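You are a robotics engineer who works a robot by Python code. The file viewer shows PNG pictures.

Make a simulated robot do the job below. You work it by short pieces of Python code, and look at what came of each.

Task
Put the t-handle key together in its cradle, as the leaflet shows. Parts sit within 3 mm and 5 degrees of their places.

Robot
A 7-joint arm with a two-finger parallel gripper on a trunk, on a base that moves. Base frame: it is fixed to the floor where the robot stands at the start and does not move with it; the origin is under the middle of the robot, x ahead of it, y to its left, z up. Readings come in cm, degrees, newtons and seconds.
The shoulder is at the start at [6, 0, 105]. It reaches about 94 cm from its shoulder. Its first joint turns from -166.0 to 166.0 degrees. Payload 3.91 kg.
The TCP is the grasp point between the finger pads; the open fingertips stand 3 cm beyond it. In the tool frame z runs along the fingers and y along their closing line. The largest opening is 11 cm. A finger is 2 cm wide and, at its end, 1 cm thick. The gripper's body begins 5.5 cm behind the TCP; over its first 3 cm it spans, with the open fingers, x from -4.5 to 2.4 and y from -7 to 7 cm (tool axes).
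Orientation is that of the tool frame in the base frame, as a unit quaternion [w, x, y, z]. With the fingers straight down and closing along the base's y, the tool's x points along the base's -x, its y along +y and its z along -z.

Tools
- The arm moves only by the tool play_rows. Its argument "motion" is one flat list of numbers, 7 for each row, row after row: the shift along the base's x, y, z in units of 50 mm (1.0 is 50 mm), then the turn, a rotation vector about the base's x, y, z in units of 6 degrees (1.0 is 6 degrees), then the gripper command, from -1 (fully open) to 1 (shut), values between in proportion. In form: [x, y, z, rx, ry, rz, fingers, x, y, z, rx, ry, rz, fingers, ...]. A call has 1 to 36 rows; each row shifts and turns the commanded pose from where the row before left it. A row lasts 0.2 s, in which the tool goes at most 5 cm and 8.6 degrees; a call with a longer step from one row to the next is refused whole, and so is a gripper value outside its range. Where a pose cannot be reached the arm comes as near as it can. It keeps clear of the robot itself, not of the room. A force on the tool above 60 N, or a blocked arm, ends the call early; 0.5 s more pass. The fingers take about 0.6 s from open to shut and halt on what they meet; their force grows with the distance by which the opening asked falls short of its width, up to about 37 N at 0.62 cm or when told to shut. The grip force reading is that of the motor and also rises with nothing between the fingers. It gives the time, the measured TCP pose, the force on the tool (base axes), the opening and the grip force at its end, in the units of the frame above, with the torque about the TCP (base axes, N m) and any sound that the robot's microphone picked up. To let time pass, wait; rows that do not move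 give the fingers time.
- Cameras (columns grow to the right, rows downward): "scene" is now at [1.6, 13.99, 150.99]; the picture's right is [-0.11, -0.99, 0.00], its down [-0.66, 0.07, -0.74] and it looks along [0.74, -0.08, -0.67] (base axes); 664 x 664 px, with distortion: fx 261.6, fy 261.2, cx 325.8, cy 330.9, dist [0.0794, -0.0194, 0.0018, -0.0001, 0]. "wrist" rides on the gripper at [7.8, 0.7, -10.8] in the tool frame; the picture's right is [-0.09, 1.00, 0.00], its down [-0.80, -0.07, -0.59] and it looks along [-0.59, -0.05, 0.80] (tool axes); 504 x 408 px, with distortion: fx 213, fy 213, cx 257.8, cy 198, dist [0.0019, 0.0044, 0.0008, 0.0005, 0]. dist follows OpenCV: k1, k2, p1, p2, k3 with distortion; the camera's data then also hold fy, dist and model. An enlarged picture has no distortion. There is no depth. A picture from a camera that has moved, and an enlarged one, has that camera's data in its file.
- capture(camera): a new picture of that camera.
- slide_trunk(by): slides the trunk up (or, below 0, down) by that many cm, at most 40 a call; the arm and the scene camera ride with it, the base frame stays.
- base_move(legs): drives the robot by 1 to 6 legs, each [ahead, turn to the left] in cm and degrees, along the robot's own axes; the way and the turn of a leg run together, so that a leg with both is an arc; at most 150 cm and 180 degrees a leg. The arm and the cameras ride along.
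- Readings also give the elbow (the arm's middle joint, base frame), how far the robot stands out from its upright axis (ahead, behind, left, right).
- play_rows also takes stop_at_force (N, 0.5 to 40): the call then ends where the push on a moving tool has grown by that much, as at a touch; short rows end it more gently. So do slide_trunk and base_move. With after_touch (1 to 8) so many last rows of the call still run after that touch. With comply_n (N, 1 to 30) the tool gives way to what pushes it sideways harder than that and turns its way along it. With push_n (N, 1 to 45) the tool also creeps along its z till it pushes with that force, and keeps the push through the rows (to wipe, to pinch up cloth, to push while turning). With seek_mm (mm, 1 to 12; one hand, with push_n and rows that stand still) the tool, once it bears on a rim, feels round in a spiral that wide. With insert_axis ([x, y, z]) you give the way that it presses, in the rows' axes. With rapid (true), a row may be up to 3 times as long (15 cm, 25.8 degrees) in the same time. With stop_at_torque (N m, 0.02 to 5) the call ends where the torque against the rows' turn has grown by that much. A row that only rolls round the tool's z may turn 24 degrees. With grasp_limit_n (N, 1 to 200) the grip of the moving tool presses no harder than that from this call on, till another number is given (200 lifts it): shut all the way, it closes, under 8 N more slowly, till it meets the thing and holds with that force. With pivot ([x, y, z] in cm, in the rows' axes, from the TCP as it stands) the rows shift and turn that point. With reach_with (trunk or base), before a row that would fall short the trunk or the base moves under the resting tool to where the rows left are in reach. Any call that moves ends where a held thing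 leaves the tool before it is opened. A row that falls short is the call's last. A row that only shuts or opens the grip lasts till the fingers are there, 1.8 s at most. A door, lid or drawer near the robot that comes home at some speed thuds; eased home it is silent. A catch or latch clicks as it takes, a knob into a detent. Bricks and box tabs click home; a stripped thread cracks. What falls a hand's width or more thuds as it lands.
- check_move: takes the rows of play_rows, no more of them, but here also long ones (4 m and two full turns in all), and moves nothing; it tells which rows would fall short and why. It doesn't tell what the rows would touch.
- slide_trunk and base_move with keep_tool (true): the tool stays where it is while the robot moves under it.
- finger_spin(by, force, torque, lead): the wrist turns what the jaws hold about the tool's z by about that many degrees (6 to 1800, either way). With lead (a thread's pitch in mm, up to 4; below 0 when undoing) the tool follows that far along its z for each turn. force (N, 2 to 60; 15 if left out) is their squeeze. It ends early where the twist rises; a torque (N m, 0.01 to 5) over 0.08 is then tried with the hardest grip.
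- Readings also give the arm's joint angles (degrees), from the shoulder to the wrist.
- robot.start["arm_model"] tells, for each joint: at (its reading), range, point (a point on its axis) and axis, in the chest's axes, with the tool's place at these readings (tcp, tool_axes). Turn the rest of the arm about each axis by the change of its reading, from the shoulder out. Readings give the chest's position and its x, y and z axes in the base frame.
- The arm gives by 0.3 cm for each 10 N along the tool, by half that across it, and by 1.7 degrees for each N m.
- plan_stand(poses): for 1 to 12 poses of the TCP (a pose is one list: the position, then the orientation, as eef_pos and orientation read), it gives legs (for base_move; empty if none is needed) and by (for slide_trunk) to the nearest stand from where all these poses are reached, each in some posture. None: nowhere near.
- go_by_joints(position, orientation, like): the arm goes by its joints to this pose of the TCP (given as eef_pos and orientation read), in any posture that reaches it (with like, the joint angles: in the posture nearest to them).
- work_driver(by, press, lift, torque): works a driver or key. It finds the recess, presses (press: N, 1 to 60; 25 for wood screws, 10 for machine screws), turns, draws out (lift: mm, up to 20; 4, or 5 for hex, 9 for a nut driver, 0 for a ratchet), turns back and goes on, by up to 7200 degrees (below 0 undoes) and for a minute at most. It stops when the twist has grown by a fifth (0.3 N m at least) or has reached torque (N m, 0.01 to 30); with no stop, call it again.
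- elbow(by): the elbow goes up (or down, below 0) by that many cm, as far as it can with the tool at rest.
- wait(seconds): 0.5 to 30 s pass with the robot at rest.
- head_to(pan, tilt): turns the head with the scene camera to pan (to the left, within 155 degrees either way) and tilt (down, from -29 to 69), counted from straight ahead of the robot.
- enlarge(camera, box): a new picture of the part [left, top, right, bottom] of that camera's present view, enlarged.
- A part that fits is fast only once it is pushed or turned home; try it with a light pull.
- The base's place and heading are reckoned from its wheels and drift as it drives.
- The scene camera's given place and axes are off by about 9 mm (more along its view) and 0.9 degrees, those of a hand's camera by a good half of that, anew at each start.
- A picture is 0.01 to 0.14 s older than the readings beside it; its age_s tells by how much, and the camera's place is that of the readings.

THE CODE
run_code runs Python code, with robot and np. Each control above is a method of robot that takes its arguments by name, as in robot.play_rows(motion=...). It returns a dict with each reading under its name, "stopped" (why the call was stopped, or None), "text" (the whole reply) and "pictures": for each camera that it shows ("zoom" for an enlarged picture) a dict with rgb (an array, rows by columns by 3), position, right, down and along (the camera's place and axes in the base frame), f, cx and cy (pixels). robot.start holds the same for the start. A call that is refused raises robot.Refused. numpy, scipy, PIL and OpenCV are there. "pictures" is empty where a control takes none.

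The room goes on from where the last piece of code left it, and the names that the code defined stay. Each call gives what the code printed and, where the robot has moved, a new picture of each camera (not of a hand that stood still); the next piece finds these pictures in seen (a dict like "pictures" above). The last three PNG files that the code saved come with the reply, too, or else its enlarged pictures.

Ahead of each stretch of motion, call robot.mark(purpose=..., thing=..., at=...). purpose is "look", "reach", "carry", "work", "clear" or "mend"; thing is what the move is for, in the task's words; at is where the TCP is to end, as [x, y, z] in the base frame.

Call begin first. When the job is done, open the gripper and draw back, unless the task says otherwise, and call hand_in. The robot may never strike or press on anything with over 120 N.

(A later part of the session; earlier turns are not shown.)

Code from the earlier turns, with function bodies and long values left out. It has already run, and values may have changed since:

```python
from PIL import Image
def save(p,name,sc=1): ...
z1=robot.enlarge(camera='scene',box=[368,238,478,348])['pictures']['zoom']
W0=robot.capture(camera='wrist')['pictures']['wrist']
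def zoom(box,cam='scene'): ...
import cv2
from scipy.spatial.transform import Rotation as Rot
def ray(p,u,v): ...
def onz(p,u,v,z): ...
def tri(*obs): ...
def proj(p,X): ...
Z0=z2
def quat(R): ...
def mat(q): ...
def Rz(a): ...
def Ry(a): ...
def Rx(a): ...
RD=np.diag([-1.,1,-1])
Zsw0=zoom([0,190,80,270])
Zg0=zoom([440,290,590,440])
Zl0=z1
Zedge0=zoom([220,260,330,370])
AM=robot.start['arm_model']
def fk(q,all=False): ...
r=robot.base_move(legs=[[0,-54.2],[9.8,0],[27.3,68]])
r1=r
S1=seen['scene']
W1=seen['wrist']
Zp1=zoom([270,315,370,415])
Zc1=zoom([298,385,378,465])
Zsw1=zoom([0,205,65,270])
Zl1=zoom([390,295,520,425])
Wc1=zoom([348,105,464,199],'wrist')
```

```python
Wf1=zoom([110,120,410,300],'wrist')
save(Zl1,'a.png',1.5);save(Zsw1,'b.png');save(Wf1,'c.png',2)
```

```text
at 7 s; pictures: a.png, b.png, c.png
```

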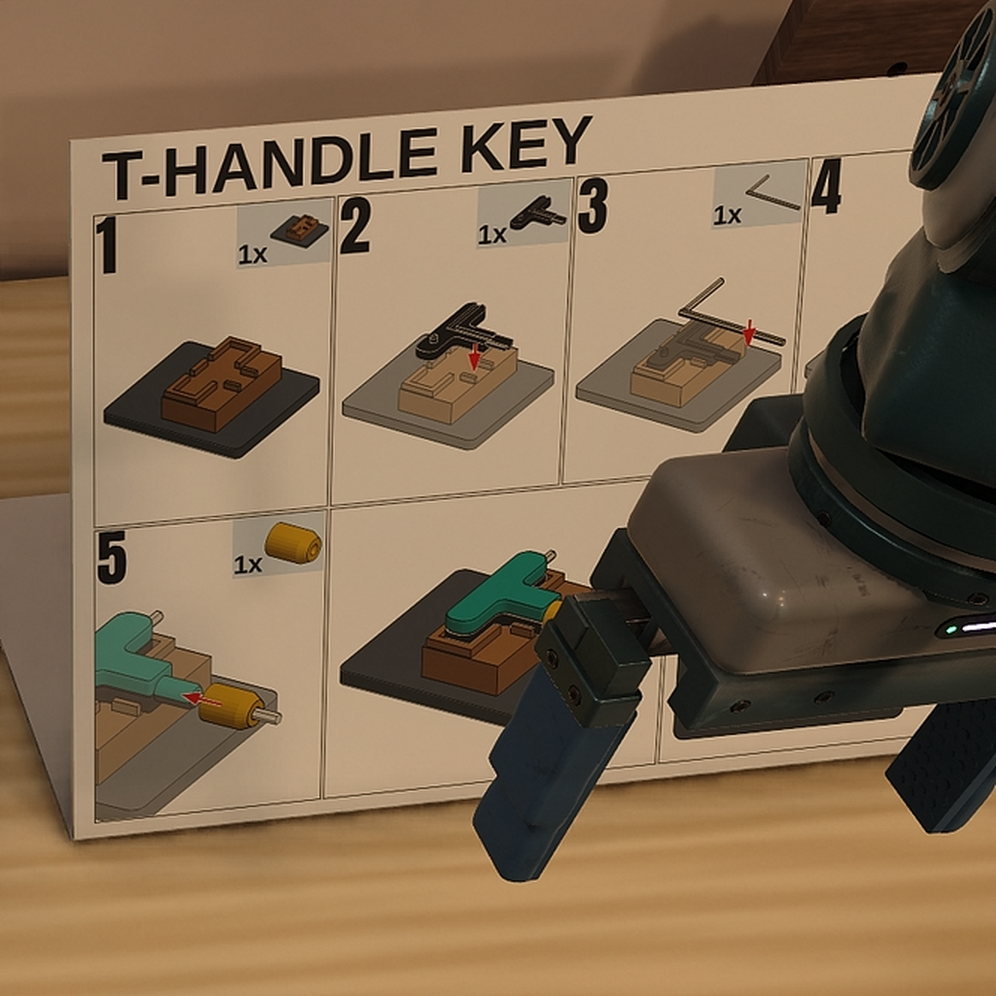

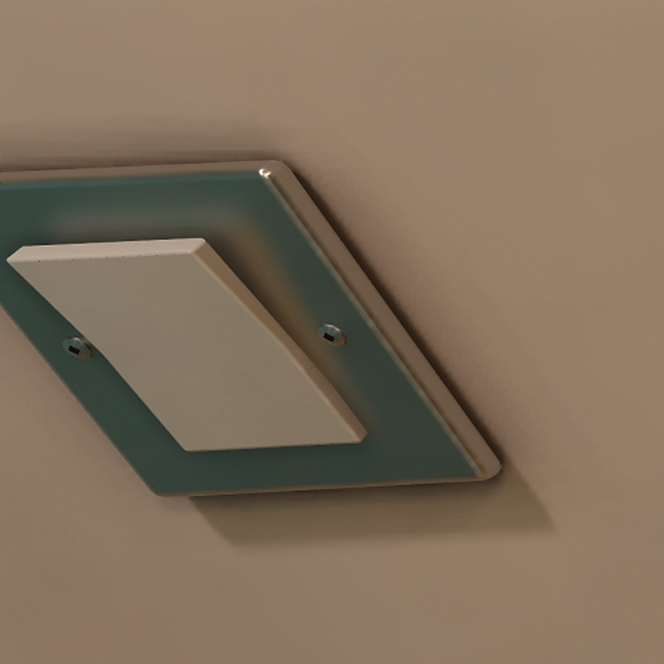

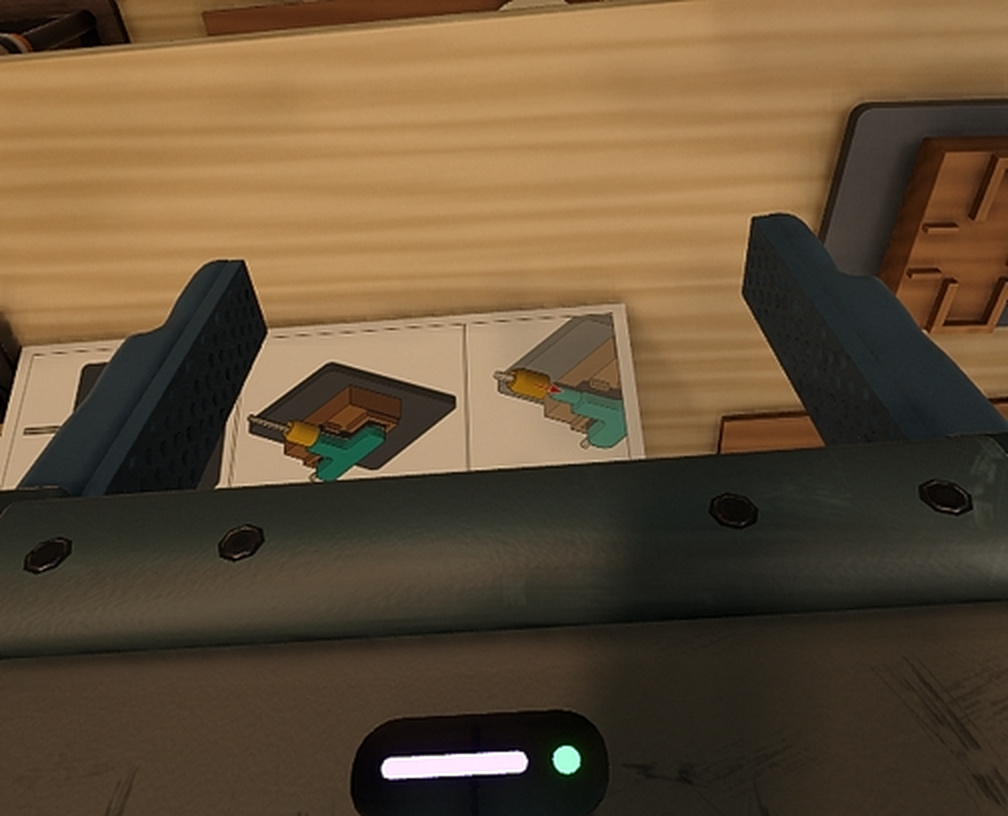

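```python
def uv(X): return np.array([X[0]*.971+X[1]*.238,-X[0]*.238+X[1]*.971,X[2]])
for a,b in [((414,301),(333,335)),((201,326),(77,347)),((533,404),(500,465))]:
    X,e=tri((Zsw0,*a),(Zsw1,*b));print('switch',X,e,uv(X))
for n,a,b in [('leafTL',(86,227),(70,140)),('leafBL',(170,889),(76,838))]:
    X,e=tri((Zl0,a[0]/1.5,a[1]/1.5),(Zl1,b[0]/1.5,b[1]/1.5));print(n,X,e,uv(X))
for n,a,b in [('bFL',(150,557),(55,724)),('bFR',(790,400),(954,636)),('bBR',(622,157),(835,218)),('bBL',(50,282),(69,282)),('collar',(418,212),(529,278)),('keytip',(465,409),(508,579))]:
    X,e=tri((Z0,a[0]/1.5,a[1]/1.5),(Zp1,b[0]/1.5,b[1]/1.5));print(n,X,e,uv(X))
print('table back',uv(onz(Zp1,0,263/1.5,74.2)),uv(onz(Zp1,663,180/1.5,74.2)))
cr={'blkNR':((690,625),(380,252)),'blkNRb':((685,678),(325,213)),'blkNLb':((400,695),(625,205)),'nwNL':((408,624),(708,261)),'nwNR':((581,614),(520,265)),'nrFL':((540,467),(483,427)),'nrFR':((564,466),(455,428)),'s1NR':((663,446),(336,447)),'s1NL':((589,450),(416,444)),'s2NR':((648,335),(293,564)),'s2NL':((576,339),(371,562)),'fwFL':((377,193),(500,715)),'fwFR':((532,186),(339,719))}
for n,(a,b) in cr.items():
    X,e=tri((Zc1,a[0]/1.5,a[1]/1.5),(Wc1,b[0]/2,b[1]/2));print(n,X,e)
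P=np.array(r1['eef_pos']);R=mat(r1['orientation'])
print(proj(Wf1,[P+R@np.array([x,y,3]) for x in(1,-1) for y in (-5.5,5.5)])*2)
print(R.T@(W1['position']-P),[R.T@W1[k] for k in('right','down','along')])
```

```text
switch [ 89.546  83.9   120.   ] [0.028, 0.028] [106.917  60.155 120.   ]
switch [ 88.051  89.878 119.98 ] [0.04, 0.04] [106.888  66.315 119.98 ]
switch [ 90.637  83.087 115.813] [0.092, 0.092] [107.783  59.106 115.813]
leafTL [ 91.93  -15.304 102.568] [0.188, 0.188] [ 85.622 -36.74  102.568]
leafBL [ 78.566 -19.308  75.956] [0.172, 0.172] [ 71.692 -37.446  75.956]
bFL [79.423 21.617 76.444] [0.127, 0.127] [82.264  2.087 76.444]
bFR [87.069 -9.075 76.41 ] [0.213, 0.213] [ 82.384 -29.535  76.41 ]
bBR [107.681  -3.87   76.862] [0.238, 0.238] [103.637 -29.386  76.862]
bBL [100.615  26.823  76.28 ] [0.201, 0.201] [104.081   2.099  76.28 ]
collar [99.547  7.825 79.937] [0.177, 0.177] [ 98.522 -16.094  79.937]
keytip [86.342  6.777 77.981] [0.223, 0.223] [ 85.451 -13.969  77.981]
table back [107.96    5.444  74.2  ] [108.258 -37.379  74.2  ]
blkNR [64.948 -5.422 78.838] [0.077, 0.077]
blkNRb [64.886 -5.459 76.516] [0.021, 0.021]
blkNLb [63.896  1.122 76.003] [0.015, 0.015]
nwNL [64.052  0.984 79.107] [0.051, 0.051]
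nwNR [64.623 -2.916 79.401] [0.064, 0.064]
nrFL [68.04  -1.704 79.405] [0.13, 0.13]
nrFR [68.151 -2.263 79.387] [0.126, 0.126]
s1NR [68.924 -4.553 79.43 ] [0.135, 0.135]
s1NL [68.656 -2.823 79.318] [0.142, 0.142]
s2NR [71.775 -4.034 79.397] [0.191, 0.191]
s2NL [71.496 -2.3   79.326] [0.185, 0.185]
fwFL [75.047  3.017 79.1  ] [0.252, 0.252]
fwFR [75.597 -0.87  79.323] [0.253, 0.253]
[[239.179 257.35 ]
 [760.994 215.85 ]
 [265.145 334.826]
 [749.221 299.126]]
[  7.705   0.616 -10.759] [array([-0.087,  0.996, -0.   ]), array([-0.802, -0.07 , -0.594]), array([-0.592, -0.051,  0.805])]
at 7 s; pictures: none, as the robot has not moved
```

```python
from scipy.interpolate import PchipInterpolator, CubicSpline
from scipy.optimize import least_squares
for n,(u,v,z) in dict(bk_corner=(752,420,77),bk_tip=(679,553,77),bk_endR=(876,455,77),bk_pin=(675,390,77.3),gr_c=(408,333,77),gr_tip=(218,362,76.5),gr_near=(415,428,77),gr_far=(398,247,77),kc=(127,613,77.6),kt=(508,579,77.6),ks=(129,466,77.6),col=(529,278,79.2)).items(): print(n,onz(Zp1,u/1.5,v/1.5,z))
def Rdown(az): return Rz(az-180)@RD   # tool x toward azimuth az
def gcmd(w): return float(np.clip(1-w/5.5,-1,1))
CMD=dict(P=np.array(r1['eef_pos']),R=mat(r1['orientation']),g=-1.)
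LAST=r1
def rows_for(wps,vmax=4.5,wmax=8.2,nmin=2,ease=True):
    # wps: list of (P,R,width or None); smooth path through them
    Ps=[CMD['P']]+[np.array(w[0],float) for w in wps];Rs=[CMD['R']]+[w[1] for w in wps];gs=[CMD['g']]
    for w in wps: gs.append(gs[-1] if len(w)<3 or w[2] is None else gcmd(w[2]))
    rv=[Rot.from_matrix(Rs[i+1]@Rs[i].T).as_rotvec() for i in range(len(wps))]
    T=np.r_[0,np.cumsum([max(np.linalg.norm(Ps[i+1]-Ps[i])/vmax,np.degrees(np.linalg.norm(rv[i]))/wmax,1e-3) for i in range(len(wps))])]
    f=PchipInterpolator(T,np.array(Ps))
    def at(t):
        i=min(np.searchsorted(T,t,side='right')-1,len(wps)-1);s=(t-T[i])/(T[i+1]-T[i])
        return f(t),Rot.from_rotvec(rv[i]*s).as_matrix()@Rs[i],gs[i]+s*(gs[i+1]-gs[i])
    ts=np.linspace(0,T[-1],400);A=[at(t) for t in ts]
    c=np.r_[0,np.cumsum([max(np.linalg.norm(A[i+1][0]-A[i][0])/vmax,np.degrees(Rot.from_matrix(A[i+1][1]@A[i][1].T).magnitude())/wmax,1e-9) for i in range(399)])]
    n=nmin
    while True:
        w=np.ones(n)
        if ease and n>=3: w[0]=w[-1]=0.5
        if ease and n>=6: w[0]=w[-1]=0.35;w[1]=w[-2]=0.75
        if w.sum()>=c[-1]: break
        n+=1
    tt=np.interp(np.r_[0,np.cumsum(w)]/w.sum()*c[-1],c,ts);B=[at(t) for t in tt]
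    rows=[list((B[i+1][0]-B[i][0])/5)+list(np.degrees(Rot.from_matrix(B[i+1][1]@B[i][1].T).as_rotvec())/6)+[float(np.clip(B[i+1][2],-1,1))] for i in range(n)]
    return rows,(Ps[-1],Rs[-1],gs[-1])
def flat(rows): return [float(x) for r_ in rows for x in r_]
def brief(r):
    print('t',r['time_s'],'pos',r['eef_pos'],'q',r['orientation'],'F',r['force'],'T',r['wrist_torque'],'w',r['grip_width'],'ff',r['finger_force'],'stopped',r['stopped']);print(' joints',r['joint angles'],'chest',r['chest position'])
    known=('time_s','eef_pos','orientation','force:','wrist_torque','grip_width','finger_force','joint angles','elbow','trunk travel','robot x','stands out','chest','head pan')
    for l in r['text'].split('\n'):
        if not l.startswith(known): print('  >>',l)
    print(' read-cmd',np.array(r['eef_pos'])-CMD['P'],np.degrees(Rot.from_matrix(mat(r['orientation'])@CMD['R'].T).as_rotvec()))
def go(wps,vmax=4.5,wmax=8.2,nmin=2,still=0,ease=True,**kw):
    global LAST
    rows,(P,R,g)=rows_for(wps,vmax,wmax,nmin,ease)
    rows+= [[0]*6+[g]]*still
    r=robot.play_rows(motion=flat(rows),**kw);LAST=r
    CMD.update(P=P,R=R,g=g);brief(r)
    if r['stopped']: CMD.update(P=np.array(r['eef_pos']),R=mat(r['orientation']))
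    return r
def chk(wps,**k):
    rows,_=rows_for(wps,**k);print(len(rows),'rows',robot.check_move(motion=flat(rows))['text'])
chk([([71,-5,93],Rdown(178),7),([91.5,0,86],Rdown(163),5),([91.5,0,79],Rdown(163),5)])
```

```text
bk_corner [96.104 -1.08  77.   ]
bk_tip [89.279  1.091 77.   ]
bk_endR [94.919 -5.833 77.   ]
bk_pin [97.008  1.959 77.3  ]
gr_c [99.016 12.705 77.   ]
gr_tip [96.991 19.94  76.5  ]
gr_near [94.085 11.6   77.   ]
gr_far [103.792  13.929  77.   ]
kc [83.642 20.103 77.6  ]
kt [86.834  7.004 77.6  ]
ks [90.343 21.719 77.6  ]
col [100.464   8.07   79.2  ]
15 rows every row is in reach
at 7 s; pictures: scene, wrist
```

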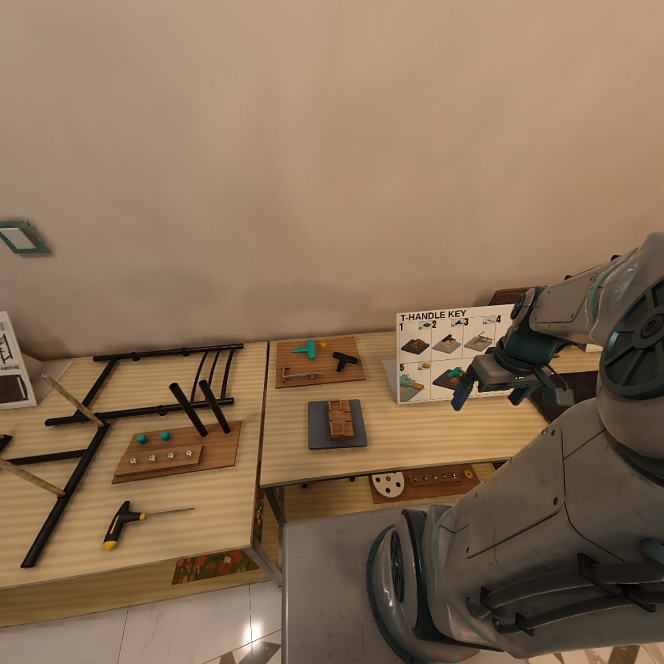

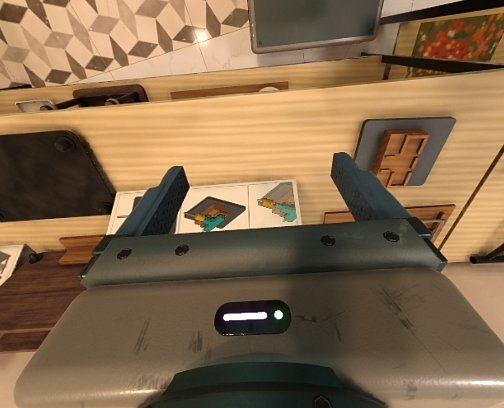

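```python
robot.mark(purpose='reach',thing='black handle half',at=[93.5,-0.3,79.5])
r=go([([69,-5,92],Rdown(180),9)])
VIEWS=[]
def boxfor(p,pts,m=8):
    q=proj(p,pts);h,w=p['rgb'].shape[:2]
    return [max(0,q[:,0].min()-m),max(0,q[:,1].min()-m),min(w,q[:,0].max()+m),min(h,q[:,1].max()+m)]
r2=r;W2=robot.capture(camera='wrist')['pictures']['wrist']
CRP=[[63.9,1.2,76],[64.9,-5.5,76],[76,-3.6,79.4],[75,3.1,79.4],[63.9,1.2,79.4],[64.9,-5.5,79.4]]
Wc2=zoom(boxfor(W2,CRP),'wrist');save(Wc2,'a.png',2)
P=np.array(r['eef_pos']);R=mat(r['orientation']);print(R.T@(W2['position']-P))
```

```text
t 8.9 pos [69.21, -5.0, 91.84] q [-0.001, -0.001, 1.0, 0.001] F [0.5, -0.2, -0.6] T [0.0, 0.02, 0.0] w 9.0 ff 0.1 stopped None
 joints [-9.8, 15.4, -7.9, 134.1, 4.5, 30.7, 11.6] chest [29.94, -16.06, 105.05]
  >> joints allow a turn about the tool's z of: [220.0, -250.0]
 read-cmd [ 0.21  0.   -0.16] [0.115 0.115 0.115]
[  7.931   0.518 -11.013]
at 9 s; pictures: scene, wrist, a.png
```

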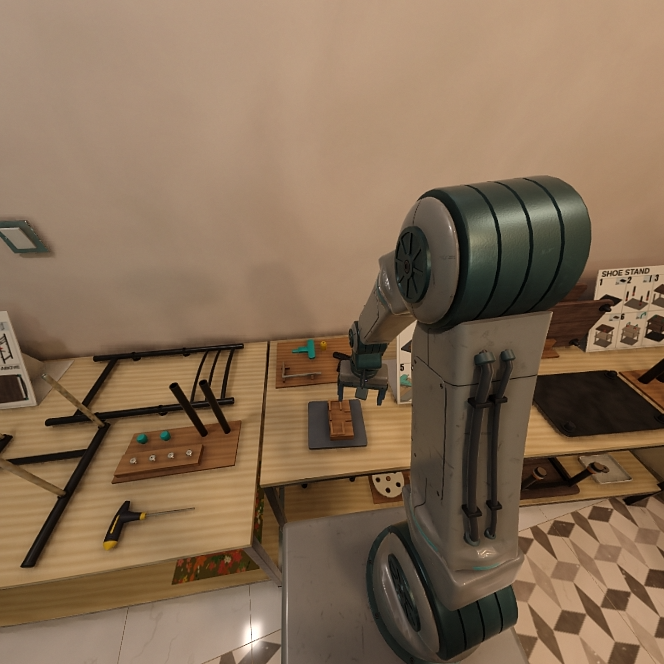

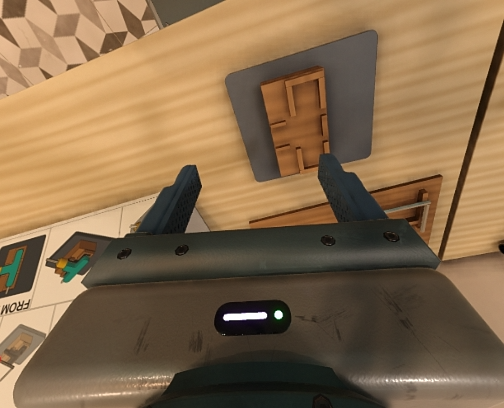

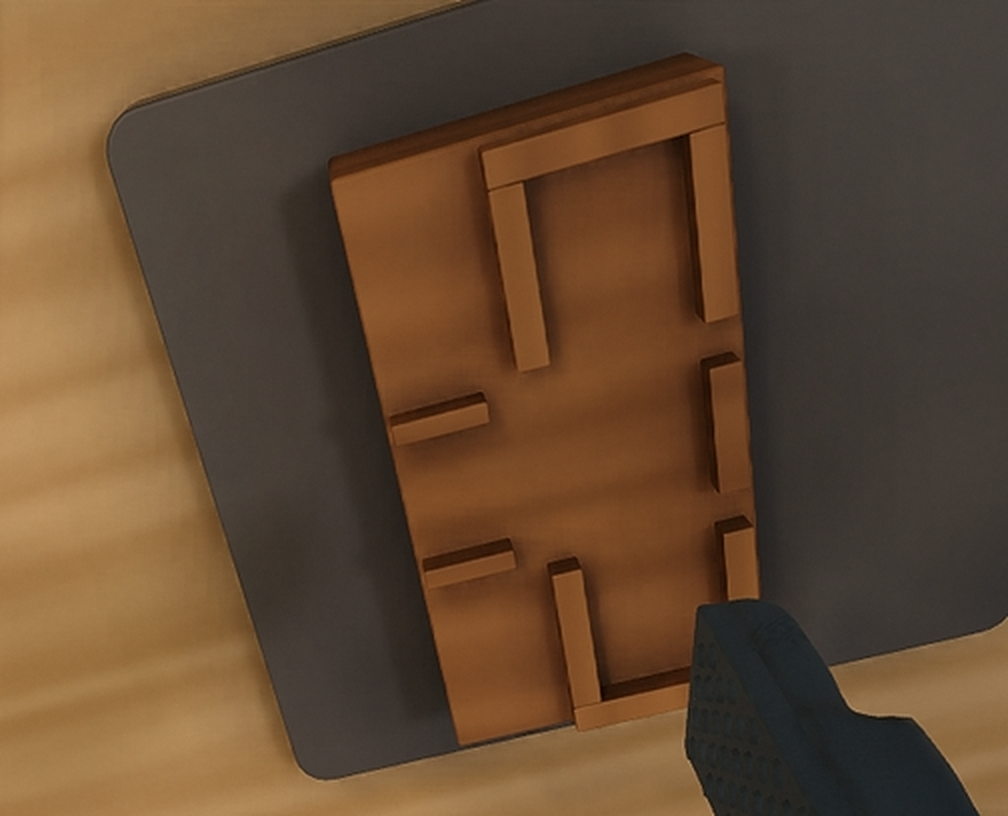

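```python
np.set_printoptions(precision=4,suppress=True,linewidth=150)
def camR(p):
    M=np.array([p['right'],p['down'],p['along']]).T;u,s,vt=np.linalg.svd(M);return u@vt
RC=RD.T@camR(W0); TC=np.array([7.8,0.7,-10.85])
def toolfromcam(p):
    R=camR(p)@RC.T; return np.array(p['position'])-R@TC,R
def fkw(r):
    P,Q=fk(r['joint angles']);C=np.array(r['chest axes']).T;return C@P+np.array(r['chest position']),C@Q
for rr,p in((robot.start,W0),(r1,W1),(r2,W2)):
    Pc,Rc=toolfromcam(p);Pf,Rf=fkw(rr)
    print(rr['eef_pos'],Pc,Pf);print('   ',*[np.degrees(Rot.from_matrix(x@RD.T).as_rotvec()) for x in(mat(rr['orientation']),Rc,Rf)])
print(W2['position'],Wc2['position'],seen['wrist']['position'],r2['pictures'].keys())
print(S1['position'],seen['scene']['position'],S1['along'],seen['scene']['along'])
Zh2=zoom([325,335,405,415]);save(Zh2,'a.png',1.5)
print(robot.capture(camera='wrist')['text'])
```

```text
[29.09, -20.52, 104.81] [ 29.03 -20.54 104.84] [ 29.0621 -20.5482 104.8062]
    [0. 0. 0.] [0. 0. 0.] [ 0.0211 -0.0172  0.0244]
[62.94, -29.26, 104.82] [ 63.0469 -29.313  104.7269] [ 63.0266 -29.2118 104.8646]
    [-0.1149  0.     13.4398] [-0.0969  0.0203 13.4658] [ 0.0135 -0.0251 13.4098]
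[69.21, -5.0, 91.84] [69.098  -5.1569 92.0147] [69.1354 -4.9323 92.0372]
    [0.1146 0.1146 0.1146] [0.1355 0.0273 0.275 ] [0.2031 0.0316 0.2173]
[ 61.3   -4.52 102.87] [ 61.3   -4.52 102.87] [ 61.3   -4.52 102.87] dict_keys([])
[ 28.23  -2.13 150.99] [ 28.25  -2.13 150.99] [ 0.7376  0.0935 -0.6688] [ 0.7374  0.0937 -0.6689]
taken
at 9 s; pictures: a.png
```

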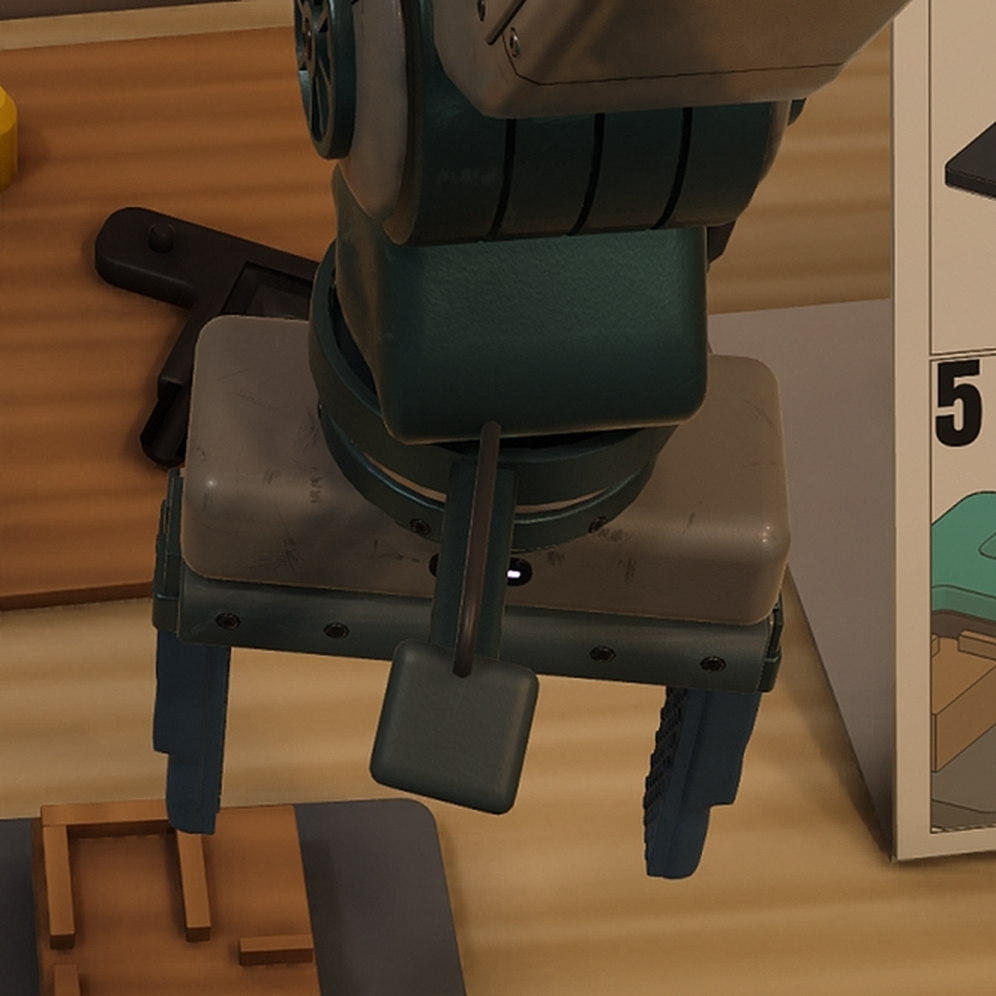

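```python
from scipy.ndimage import map_coordinates, gaussian_filter
PAR={};PRI={}
def setp(n,v,s=None):
    PAR[n]=np.atleast_1d(np.array(v,float))
    if s is not None: PRI[n]=(PAR[n].copy(),np.broadcast_to(np.array(s,float),PAR[n].shape).copy())
def rv(v): return Rot.from_rotvec(np.radians(v)).as_matrix()
setp('he',np.zeros(6),[.4,.4,.5,.5,.5,.5]);setp('sc',np.zeros(6),[1,1,1,.9,.9,.9])
V={}
def addview(n,r,w,s=None):
    Pc,Rc=toolfromcam(w);Pf,Rf=fkw(r)
    P=(Pc+np.array(r['eef_pos']))/2*0.7+0.3*Pf;R=Rot.from_matrix([Rc,Rf,mat(r['orientation'])]).mean().as_matrix()
    V[n]=dict(P=P,R=R,w=r['grip_width'],r=r,cmd=(CMD['P'].copy(),CMD['R'].copy()),W=w);setp('v_'+n,np.zeros(6),[.06]*3+[.1]*3)
def tool(n):
    d=PAR['v_'+n];return V[n]['P']+d[:3],rv(d[3:])@V[n]['R']
SC0=(np.array(S1['position']),camR(S1))
def campose(n,cam,p=None):
    if cam=='wrist':
        P,R=tool(n);h=PAR['he'];return P+R@(TC+h[:3]),R@rv(h[3:])@RC
    h=PAR['sc'];dz=0 if p is None else p['position'][2]-SC0[0][2]
    return SC0[0]+h[:3]+np.array([0,0,dz if abs(dz)>.15 else 0]),rv(h[3:])@SC0[1]
def pic(n,cam,p):
    C,R=campose(n,cam,p);q=dict(p);q.update(position=C,right=R[:,0],down=R[:,1],along=R[:,2]);return q
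def boxedges(b):
    x0,x1,y0,y1,z0,z1=b;E=[]
    for z in(z1,z0):
        E+=[((x0,y0,z),(x1,y0,z)),((x0,y1,z),(x1,y1,z)),((x0,y0,z),(x0,y1,z)),((x1,y0,z),(x1,y1,z))]
    E+=[((x,y,z0),(x,y,z1)) for x in(x0,x1) for y in(y0,y1)]
    return E
OBJ={}
setp('cr',[69.85,0.1,78.7,-80.2],[5,5,5,10])
setp('crd',[1.37,5.0,.6,.6,1.25,.4,3.0,4.7,1.85,1.15,2.1,4.72,5.72,2.3],.5)
def cradle_geo(c):
    a,b,t,h,cc,t2,x1,x2,y1,y2,bx0,bx1,by,bh=PAR['crd']
    B=[(-bx0,bx1,-by,by,-bh,0),(-a-t,-a,-y2,y2,0,h)]
    E=boxedges(B[0])[:4]+boxedges(B[0])[4:]+boxedges(B[1])[:4]
    for s in(1,-1):
        sr=lambda p,q:tuple(sorted((s*p,s*q)))
        B+=[(-a-t,a+t,*sr(b,b+t),0,h),(-a-t,-a,*sr(y1,b),0,h),(a,a+t,*sr(y1,b),0,h),(x1,x2,*sr(cc,cc+t2),0,h)]
        L=[(-a-t,y1),(-a-t,b+t),(a+t,b+t),(a+t,y1),(a,y1),(a,b),(-a,b),(-a,y1),(-a-t,y1)]
        E+=[((L[i][0],s*L[i][1],h),(L[i+1][0],s*L[i+1][1],h)) for i in range(8)]+boxedges(B[-1])[:4]
    return E,B
def pose4(n): return lambda v:(PAR[n][:3],Rz(PAR[n][3]))
OBJ['cradle']=(pose4('cr'),cradle_geo)
def hand_boxes(w):
    return [(-4.5,2.5,-7,7,-12,-5.4),(-1.1,1.1,w/2-.03,w/2+1.1,-6,3.05),(-1.1,1.1,-w/2-1.1,-w/2+.03,-6,3.05),(-1.1,1.1,w/2,w/2+1.6,-6,.9),(-1.1,1.1,-w/2-1.6,-w/2,-6,.9)]
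def hidden(X,C,pose,B,eps=0.01):
    P,R=pose;x=(X-P)@R;c=(C-P)@R;d=c-x;out=np.zeros(len(X),bool)
    d=np.where(abs(d)<1e-9,1e-9,d)
    for b in B:
        lo=np.array(b[0::2])+eps;hi=np.array(b[1::2])-eps
        t1=(lo-x)/d;t2=(hi-x)/d;tn=np.minimum(t1,t2).max(1);tf=np.maximum(t1,t2).min(1)
        out|=(tn<tf)&(tf>0)&(tn<1)
    return out
def wedges(o,n,C):
    P,R=OBJ[o][0](n);E,B=OBJ[o][1]((C-P)@R);return np.array(E,float)@R.T+P
def samples(sh,o,step=5):
    n,cam,p=sh['v'],sh['cam'],sh['p'];q=pic(n,cam,p);C=q['position'];E=wedges(o,n,C);I=[];S=[]
    for i,e in enumerate(E):
        if i in sh.get('skip',{}).get(o,()): continue
        if ((e-C)@q['along']).min()<1: continue
        a=proj(q,e);L=np.linalg.norm(a[1]-a[0])
        if L<1: continue
        k=int(min(max(1,L//step),40));I+=[i]*k;S+=list((np.arange(k)+.5)/k*0.9+.05)
    I=np.array(I);S=np.array(S);X=E[I,0]+(E[I,1]-E[I,0])*S[:,None]
    ok=~hidden(X,C,tool(n),hand_boxes(V[n]['w'])) if o!='fingers' else np.ones(len(X),bool)
    for o2 in sh['objs']+sh.get('occ',[]):
        ps=OBJ[o2][0](n);ok&=~hidden(X,C,ps,OBJ[o2][1]((C-ps[0])@ps[1])[1])
    U=proj(q,X);h,w=p['rgb'].shape[:2];ok&=(U[:,0]>4)&(U[:,0]<w-5)&(U[:,1]>4)&(U[:,1]<h-5)
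    for m in sh.get('mask',[]): ok&=~((U[:,0]>m[0])&(U[:,0]<m[2])&(U[:,1]>m[1])&(U[:,1]<m[3]))
    T=proj(q,X+(E[I,1]-E[I,0])*.01)-U;T/=np.linalg.norm(T,axis=1)[:,None]
    return I[ok],S[ok],U[ok],np.c_[-T[ok,1],T[ok,0]]
def match(sh,o,rad,thr=0.012):
    p=sh['p']
    if '_g' not in p: p['_g']=[gaussian_filter(np.sqrt(p['rgb'][...,k]/255.),0.7) for k in range(3)]
    I,S,U,N=samples(sh,o)
    if len(I)==0: return I,S,U,N
    ts=np.arange(-rad-1,rad+1.01,.25);T=np.c_[N[:,1],-N[:,0]];G=0
    for k in range(3):
        pr=0
        for a in(-2,-1,0,1,2):
            Q=U[:,None]+N[:,None]*ts[None,:,None]+a*T[:,None];pr=pr+map_coordinates(p['_g'][k],[Q[...,1],Q[...,0]],order=1,mode='nearest')/5
        G=G+((pr[:,4:]-pr[:,:-4]))**2
    G=np.sqrt(G);t=ts[2:-2];pk=np.zeros_like(G,bool);pk[:,1:-1]=(G[:,1:-1]>=G[:,2:])&(G[:,1:-1]>=G[:,:-2])
    sc=np.where(pk,G,0)*np.exp(-.5*(t/(rad*.8))**2);j=sc.argmax(1);ar=np.arange(len(j));ok=(G[ar,j]>thr)&pk[ar,j]
    return I[ok],S[ok],(U+N*t[j][:,None])[ok],N[ok]
EXTRA=[]
def fit(shots,free,rads=(8,4,2.5),extra=(),verbose=True):
    sz=[len(PAR[f]) for f in free];ix=np.r_[0,np.cumsum(sz)]
    def put(x):
        for f,a,b in zip(free,ix[:-1],ix[1:]): PAR[f]=x[a:b].copy()
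    for rad in rads:
        M=[(sh,o,match(sh,o,rad)) for sh in shots for o in sh['objs']] if rad else []
        def raw():
            out=[];last=None
            for sh,o,(I,S,U,N) in M:
                if len(I)==0: out.append(np.zeros(0));continue
                if sh is not last: q=pic(sh['v'],sh['cam'],sh['p']);last=sh
                E=wedges(o,sh['v'],q['position']);X=E[I,0]+(E[I,1]-E[I,0])*S[:,None]
                out.append(((proj(q,X)-U)*N).sum(1))
            return out
        def res(x):
            put(x);c=max(.6,rad/4);o=[np.sign(e)*c*np.sqrt(np.log1p((e/c)**2))/1.0 for e in raw()]
            o+=[(PAR[f]-PRI[f][0])/PRI[f][1] for f in free if f in PRI]+[np.ravel(e()) for e in extra]
            return np.concatenate(o)
        def jac(x):
            r0=res(x);J=np.array([(res(x+np.eye(len(x))[i]*1e-4)-r0)/1e-4 for i in range(len(x))]).T;return J
        s=least_squares(res,np.concatenate([PAR[f] for f in free]),jac=jac,max_nfev=15,x_scale='jac',ftol=1e-4);put(s.x)
    sd=np.sqrt(np.diag(np.linalg.pinv(s.jac.T@s.jac)))
    if verbose:
        for (sh,o,m),e in zip(M,raw()): print(' ',sh['v'],sh['cam'],o,len(e),'med %.2f'%np.median(abs(e)) if len(e) else '')
        for f,a,b in zip(free,ix[:-1],ix[1:]): print(f,np.round(PAR[f],3),'+-',np.round(sd[a:b],3))
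def ptobs(sh,o,pts,sc=2,sig=1.):
    X=np.array([p[0] for p in pts],float);U=(np.array([p[1] for p in pts],float)+.5)/sc-.5
    def f():
        P,R=OBJ[o][0](sh['v']);return (proj(pic(sh['v'],sh['cam'],sh['p']),X@R.T+P)-U)/sig
    return f
def gam(p,g): return (255*(p['rgb']/255.)**g).astype(np.uint8)
def show(p,name,sc=2,g=1): Image.fromarray(gam(p,g)).resize((int(p['rgb'].shape[1]*sc),int(p['rgb'].shape[0]*sc)),Image.LANCZOS).save(name)
def overlay(sh,name,sc=2,g=.7,objs=None):
    p=sh['p'];im=cv2.resize(gam(p,g),None,fx=sc,fy=sc,interpolation=cv2.INTER_CUBIC)
    for o,col in zip(objs or sh['objs'],[(0,255,0),(255,0,0),(0,120,255),(255,0,255),(255,255,0)]):
        for u in samples(sh,o,3)[2]: cv2.circle(im,tuple(int(round(x*16)) for x in (u+.5)*sc-.5),14,col,-1,cv2.LINE_AA,4)
    Image.fromarray(im).save(name)
addview('1',r1,W1);addview('2',r2,W2)
shS=dict(v='1',cam='scene',p=Zc1,objs=['cradle']);sh1=dict(v='1',cam='wrist',p=Wc1,objs=['cradle']);sh2=dict(v='2',cam='wrist',p=Wc2,objs=['cradle'])
K=[(4.72,-5.72,0),(-1.97,-5.6,.6),(1.97,-5.6,.6),(1.97,5.6,.6),(4.7,1.25,.6)]
ex=[ptobs(shS,'cradle',list(zip(K,[(690,625),(408,624),(581,614),(532,186),(648,335)])),1.5),ptobs(sh1,'cradle',list(zip(K,[(380,252),(708,261),(520,265),(339,719),(293,564)]))),ptobs(sh2,'cradle',list(zip(K,[(332,182),(722,82),(482,153),(579,731),(425,572)])))]
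import time;t0=time.time()
fit([],['cr','he','sc','v_1','v_2'],rads=(0,),extra=ex)
fit([shS,sh1,sh2],['cr','crd','he','sc','v_1','v_2'],rads=(4,3,2));print(time.time()-t0)
overlay(shS,'a.png',1.5);overlay(sh1,'b.png');overlay(sh2,'c.png')
```

```text
cr [ 69.366   0.905  76.978 -80.423] +- [0.351 0.357 0.471 0.33 ]
he [ 0.305 -0.49   0.149 -0.517  1.073  0.226] +- [0.337 0.355 0.46  0.265 0.283 0.268]
sc [ 1.49   1.513  0.642 -0.002  2.037 -1.1  ] +- [0.552 0.712 0.639 0.511 0.45  0.351]
v_1 [ 0.024 -0.004  0.006  0.039 -0.036  0.051] +- [0.058 0.057 0.059 0.096 0.097 0.094]
v_2 [-0.029 -0.002 -0.008 -0.003  0.083 -0.055] +- [0.058 0.057 0.058 0.099 0.099 0.095]
  1 scene cradle 492 med 0.20
  1 wrist cradle 376 med 0.12
  2 wrist cradle 422 med 0.15
cr [ 70.034   1.472  77.766 -80.455] +- [0.329 0.321 0.471 0.242]
crd [1.378 5.062 0.584 0.728 1.278 0.375 3.011 4.4   2.009 1.189 2.179 4.487 5.778 2.493] +- [0.006 0.02  0.004 0.011 0.009 0.01  0.5   0.028 0.011 0.013 0.011 0.018 0.023 0.017]
he [-0.034  0.252 -0.362 -0.442  0.337  0.318] +- [0.333 0.323 0.447 0.14  0.114 0.234]
sc [ 0.952  2.088 -0.8    0.038  0.566 -1.032] +- [0.432 0.43  0.478 0.13  0.134 0.244]
v_1 [ 0.027 -0.013  0.007  0.017  0.008  0.019] +- [0.058 0.059 0.054 0.09  0.087 0.08 ]
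v_2 [-0.012  0.024  0.001  0.009  0.009 -0.028] +- [0.058 0.058 0.054 0.093 0.086 0.081]
0.7517597675323486
at 9 s; pictures: a.png, b.png, c.png
```

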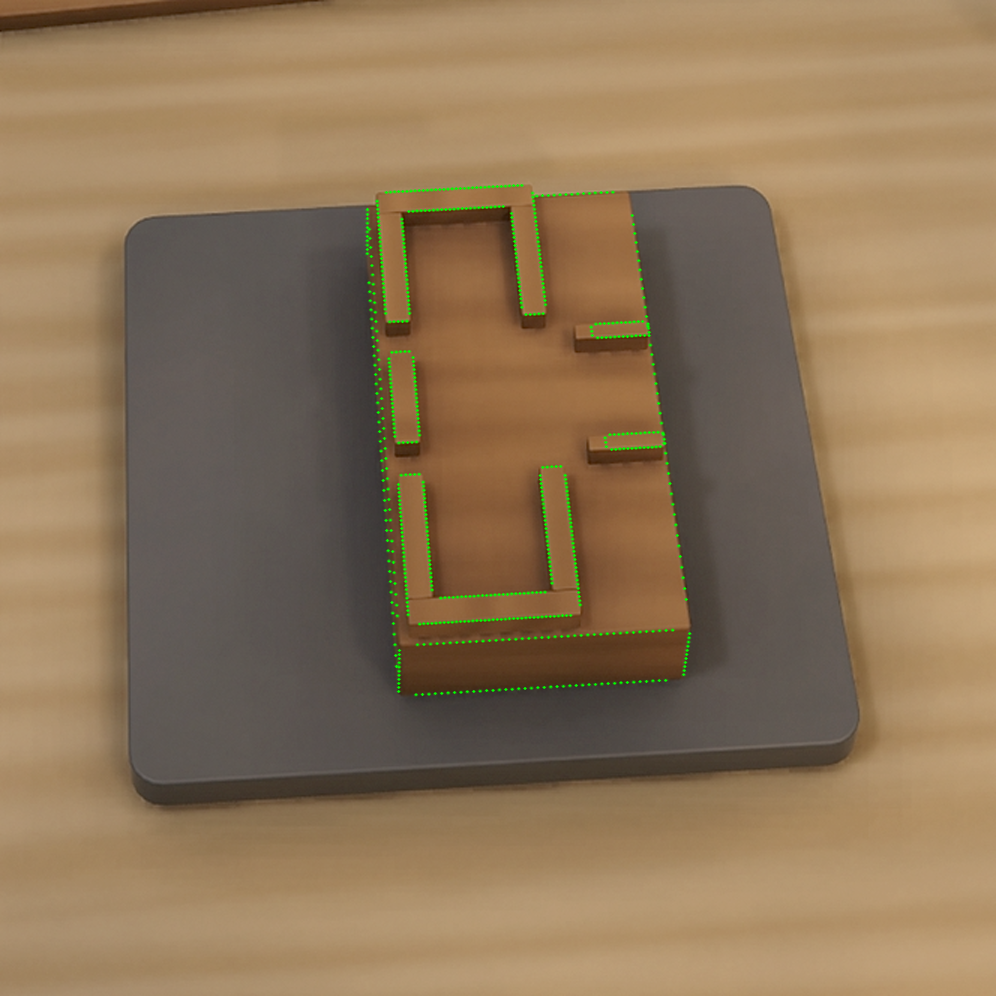

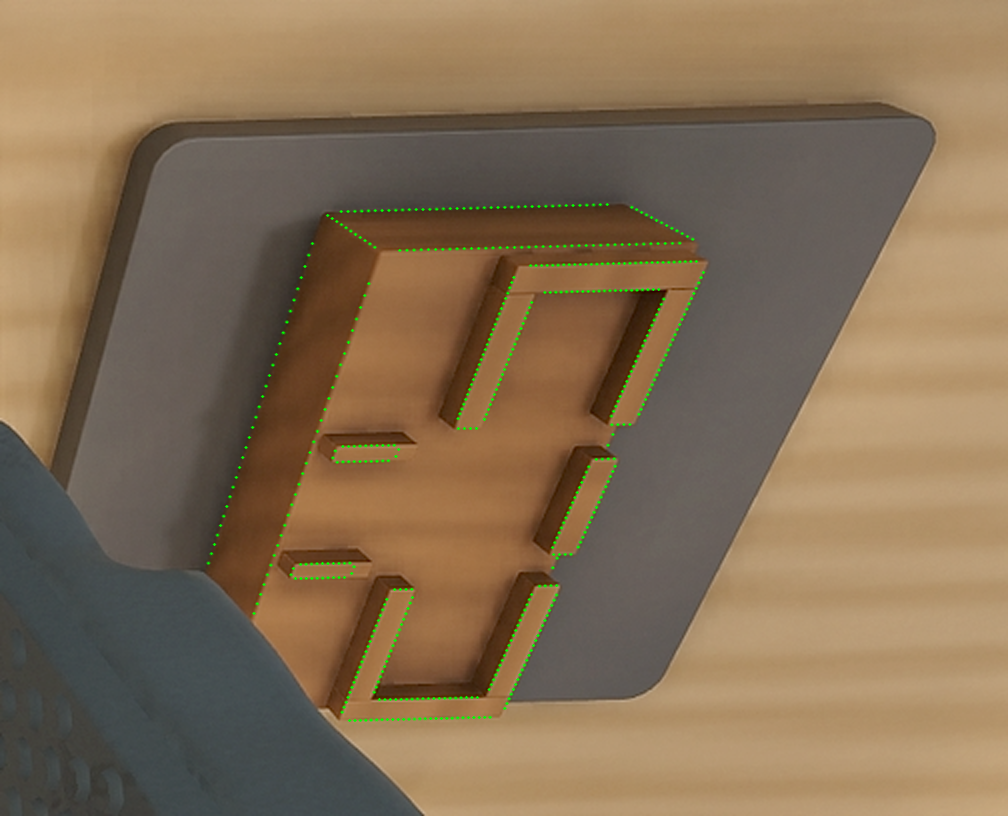

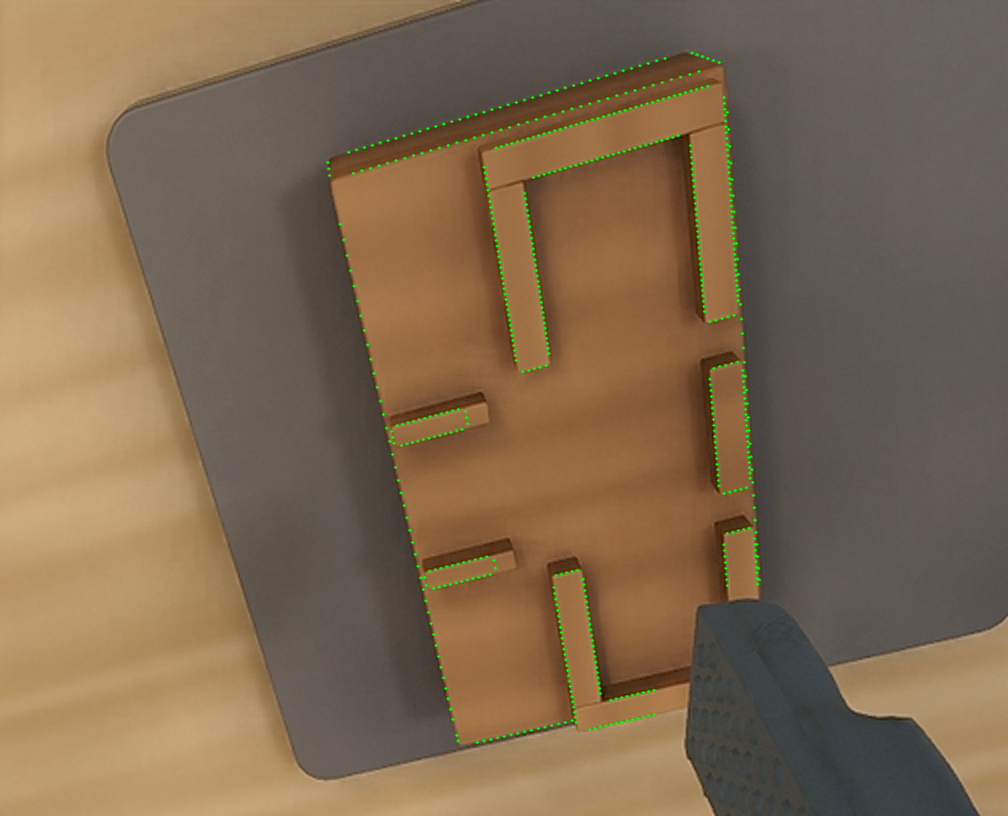

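```python
PAR['crd'][6]=2.65
Wf2a=zoom([140,150,240,231],'wrist');Wf2b=zoom([295,145,395,226],'wrist')
show(Wf2a,'a.png',2,.55);show(Wf2b,'b.png',2,.55)
```

```text
at 9 s; pictures: a.png, b.png
```

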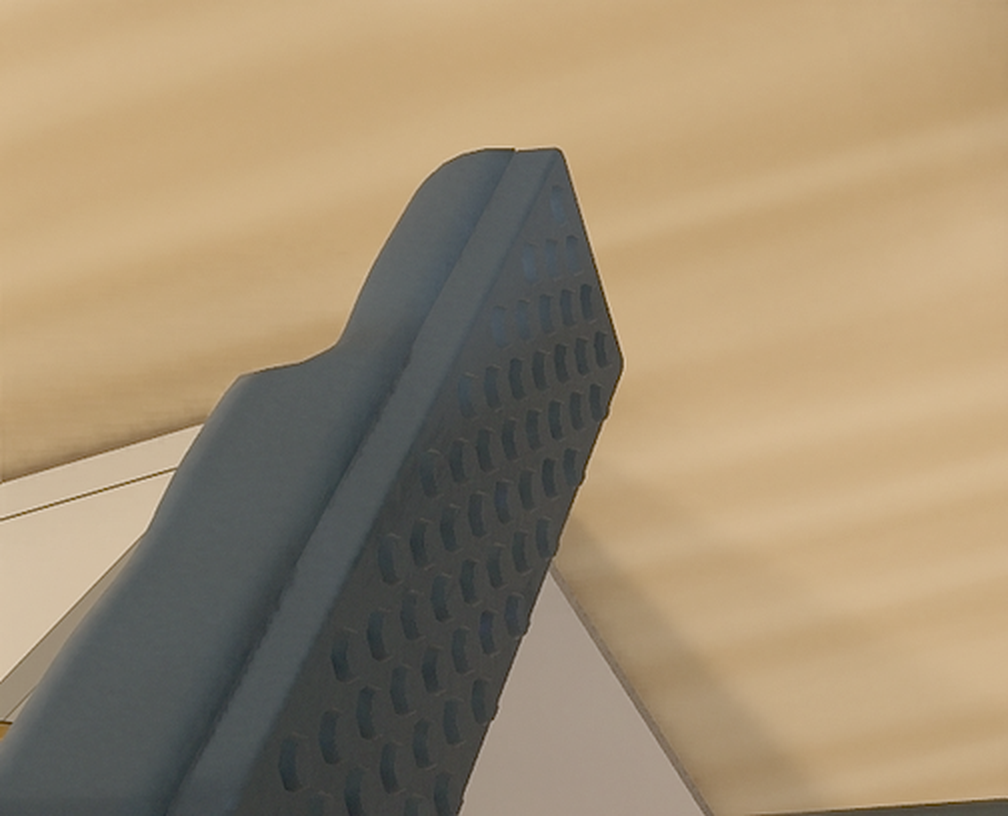

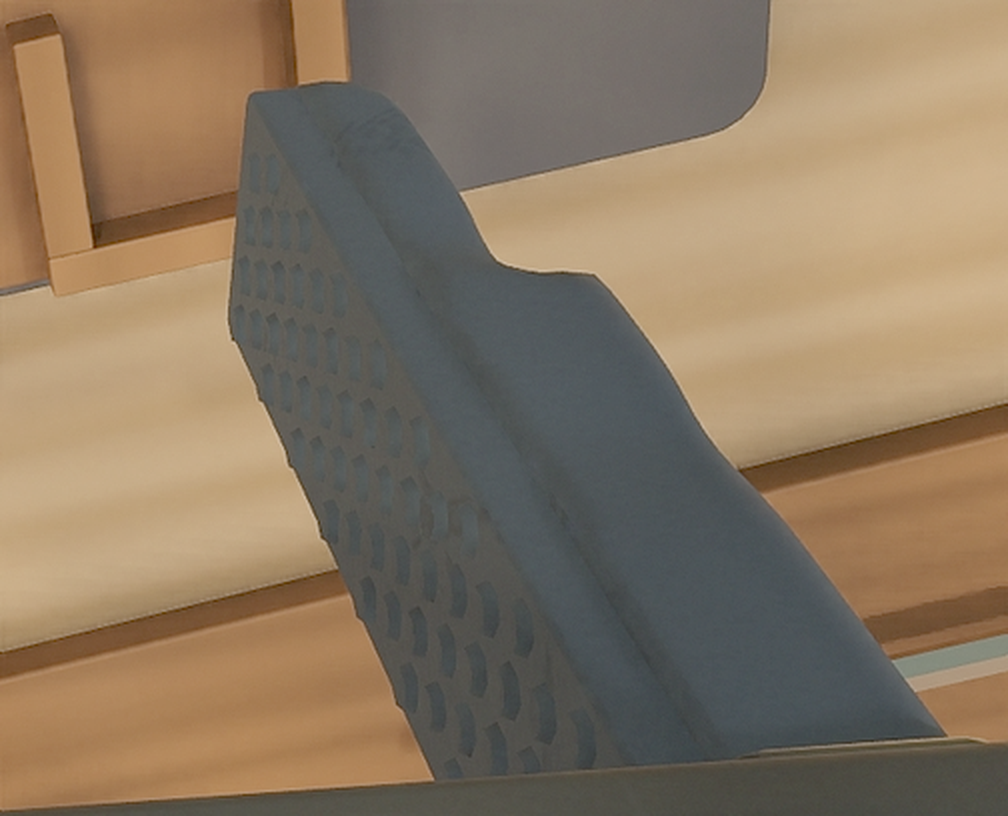

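```python
setp('fg',[.92,2.97,.04],[.1,.06,.04])
def fobs(n,p,pts,sc=2,sig=1.):
    def f():
        fx,fz,fy=PAR['fg'];P,R=tool(n);w=V[n]['w']
        X=np.array([[sx*fx,sy*(w/2+fy),fz] for sx,sy,_,_ in pts]);U=(np.array([q[2:] for q in pts])+.5)/sc-.5
        return (proj(pic(n,'wrist',p),X@R.T+P)-U)/sig
    return f
FX=[fobs('2',Wf2a,[(1,-1,562,147),(-1,-1,625,366)]),fobs('2',Wf2b,[(1,1,248,92),(-1,1,227,328)]),fobs('1',Wf1,[(1,-1,243,260),(-1,-1,268,333),(1,1,751,217),(-1,1,742,293)])]
fit([shS,sh1,sh2],['cr','crd','he','sc','v_1','v_2','fg'],rads=(4,3,2),extra=FX);print([f() for f in FX])
q=pic('1','scene',Zp1);zt_=PAR['cr'][2]-2.5-1.2+0.8
for n,(u,v,z) in dict(bk_corner=(752,420,1.2),bk_tip=(679,553,1.2),bk_endR=(876,455,1.2),gr_c=(408,333,1.2),gr_tip=(218,362,.6),kc=(127,613,1.8),kt=(508,579,1.8),ks=(129,466,1.8),col=(529,278,3.3)).items(): print(n,onz(q,u/1.5,v/1.5,z+zt_))
```

```text
1 scene cradle 506 med 0.23
  1 wrist cradle 366 med 0.08
  2 wrist cradle 434 med 0.17
cr [ 69.942   1.128  77.815 -80.206] +- [0.093 0.078 0.159 0.123]
crd [1.377 5.059 0.583 0.725 1.277 0.375 2.619 4.398 2.007 1.187 2.176 4.485 5.774 2.493] +- [0.005 0.017 0.004 0.011 0.008 0.009 0.018 0.026 0.01  0.012 0.009 0.015 0.02  0.016]
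he [ 0.015 -0.096 -0.406 -0.369  0.349  0.062] +- [0.067 0.043 0.125 0.125 0.111 0.1  ]
sc [ 0.89   1.602 -0.805  0.014  0.562 -0.789] +- [0.195 0.196 0.238 0.127 0.133 0.129]
v_1 [ 0.036 -0.012  0.014  0.035 -0.001  0.007] +- [0.052 0.058 0.053 0.088 0.086 0.074]
v_2 [-0.019  0.026 -0.006  0.012  0.022 -0.033] +- [0.052 0.058 0.053 0.092 0.085 0.081]
fg [0.967 2.97  0.032] +- [0.011 0.06  0.036]
[array([[-0.3103, -0.0518],
       [ 0.0294,  0.6404]]), array([[-0.1528,  0.2297],
       [ 0.0695, -1.0098]]), array([[ 0.5932, -0.3347],
       [ 0.186 , -0.2229],
       [ 0.3981, -0.0552],
       [-0.1649,  1.1838]])]
bk_corner [95.7502 -0.3943 76.1153]
bk_tip [89.0629  1.855  76.1153]
bk_endR [94.5189 -5.0942 76.1153]
gr_c [98.8024 13.238  76.1153]
gr_tip [97.0022 20.4762 75.5153]
kc [83.7717 20.8274 76.7153]
kt [86.7381  7.7627 76.7153]
ks [90.398  22.3213 76.7153]
col [100.2634   8.6284  78.2153]
at 9 s; pictures: none, as the robot has not moved
```

```python
r=go([([84,0,89],Rdown(168),6.5),([93.1,0.5,83.5],Rdown(161.4),5)])
def snap(n):
    w=robot.capture(camera='wrist')['pictures']['wrist'];addview(n,LAST,w);return w
def shot(n,cam,pts,objs,m=8,**k):
    base=pic(n,cam,V[n]['W'] if cam=='wrist' else S1)
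    return dict(v=n,cam=cam,p=zoom(boxfor(base,pts,m),cam),objs=list(objs),**k)
snap('3')
def loc(pose,pts): return np.array(pts,float)@pose[1].T+pose[0]
TP=[[-1.4,-5.2,1.3],[-1.4,5.2,1.3],[1.4,-5.2,1.3],[1.4,5.2,1.3],[7.3,-1,0],[7.3,1,0],[7.3,0,1.3]]
sh3=shot('3','wrist',loc((np.array([95.75,-.39,74.9]),Rz(161.4)),TP),['black'])
show(sh3['p'],'a.png',2,.5)
```

```text
t 11.1 pos [93.17, 0.61, 83.39] q [-0.002, 0.162, 0.987, 0.0] F [0.7, 0.4, -0.8] T [-0.05, 0.01, 0.04] w 4.9 ff 0.1 stopped None
 joints [-7.5, 51.5, -9.7, 83.9, 10.8, 45.7, 25.8] chest [29.96, -16.03, 105.04]
  >> joints allow a turn about the tool's z of: [180.0, -240.0]
 read-cmd [ 0.07  0.11 -0.11] [ 0.037   0.2261 -0.0421]
at 11 s; pictures: scene, wrist, a.png
```

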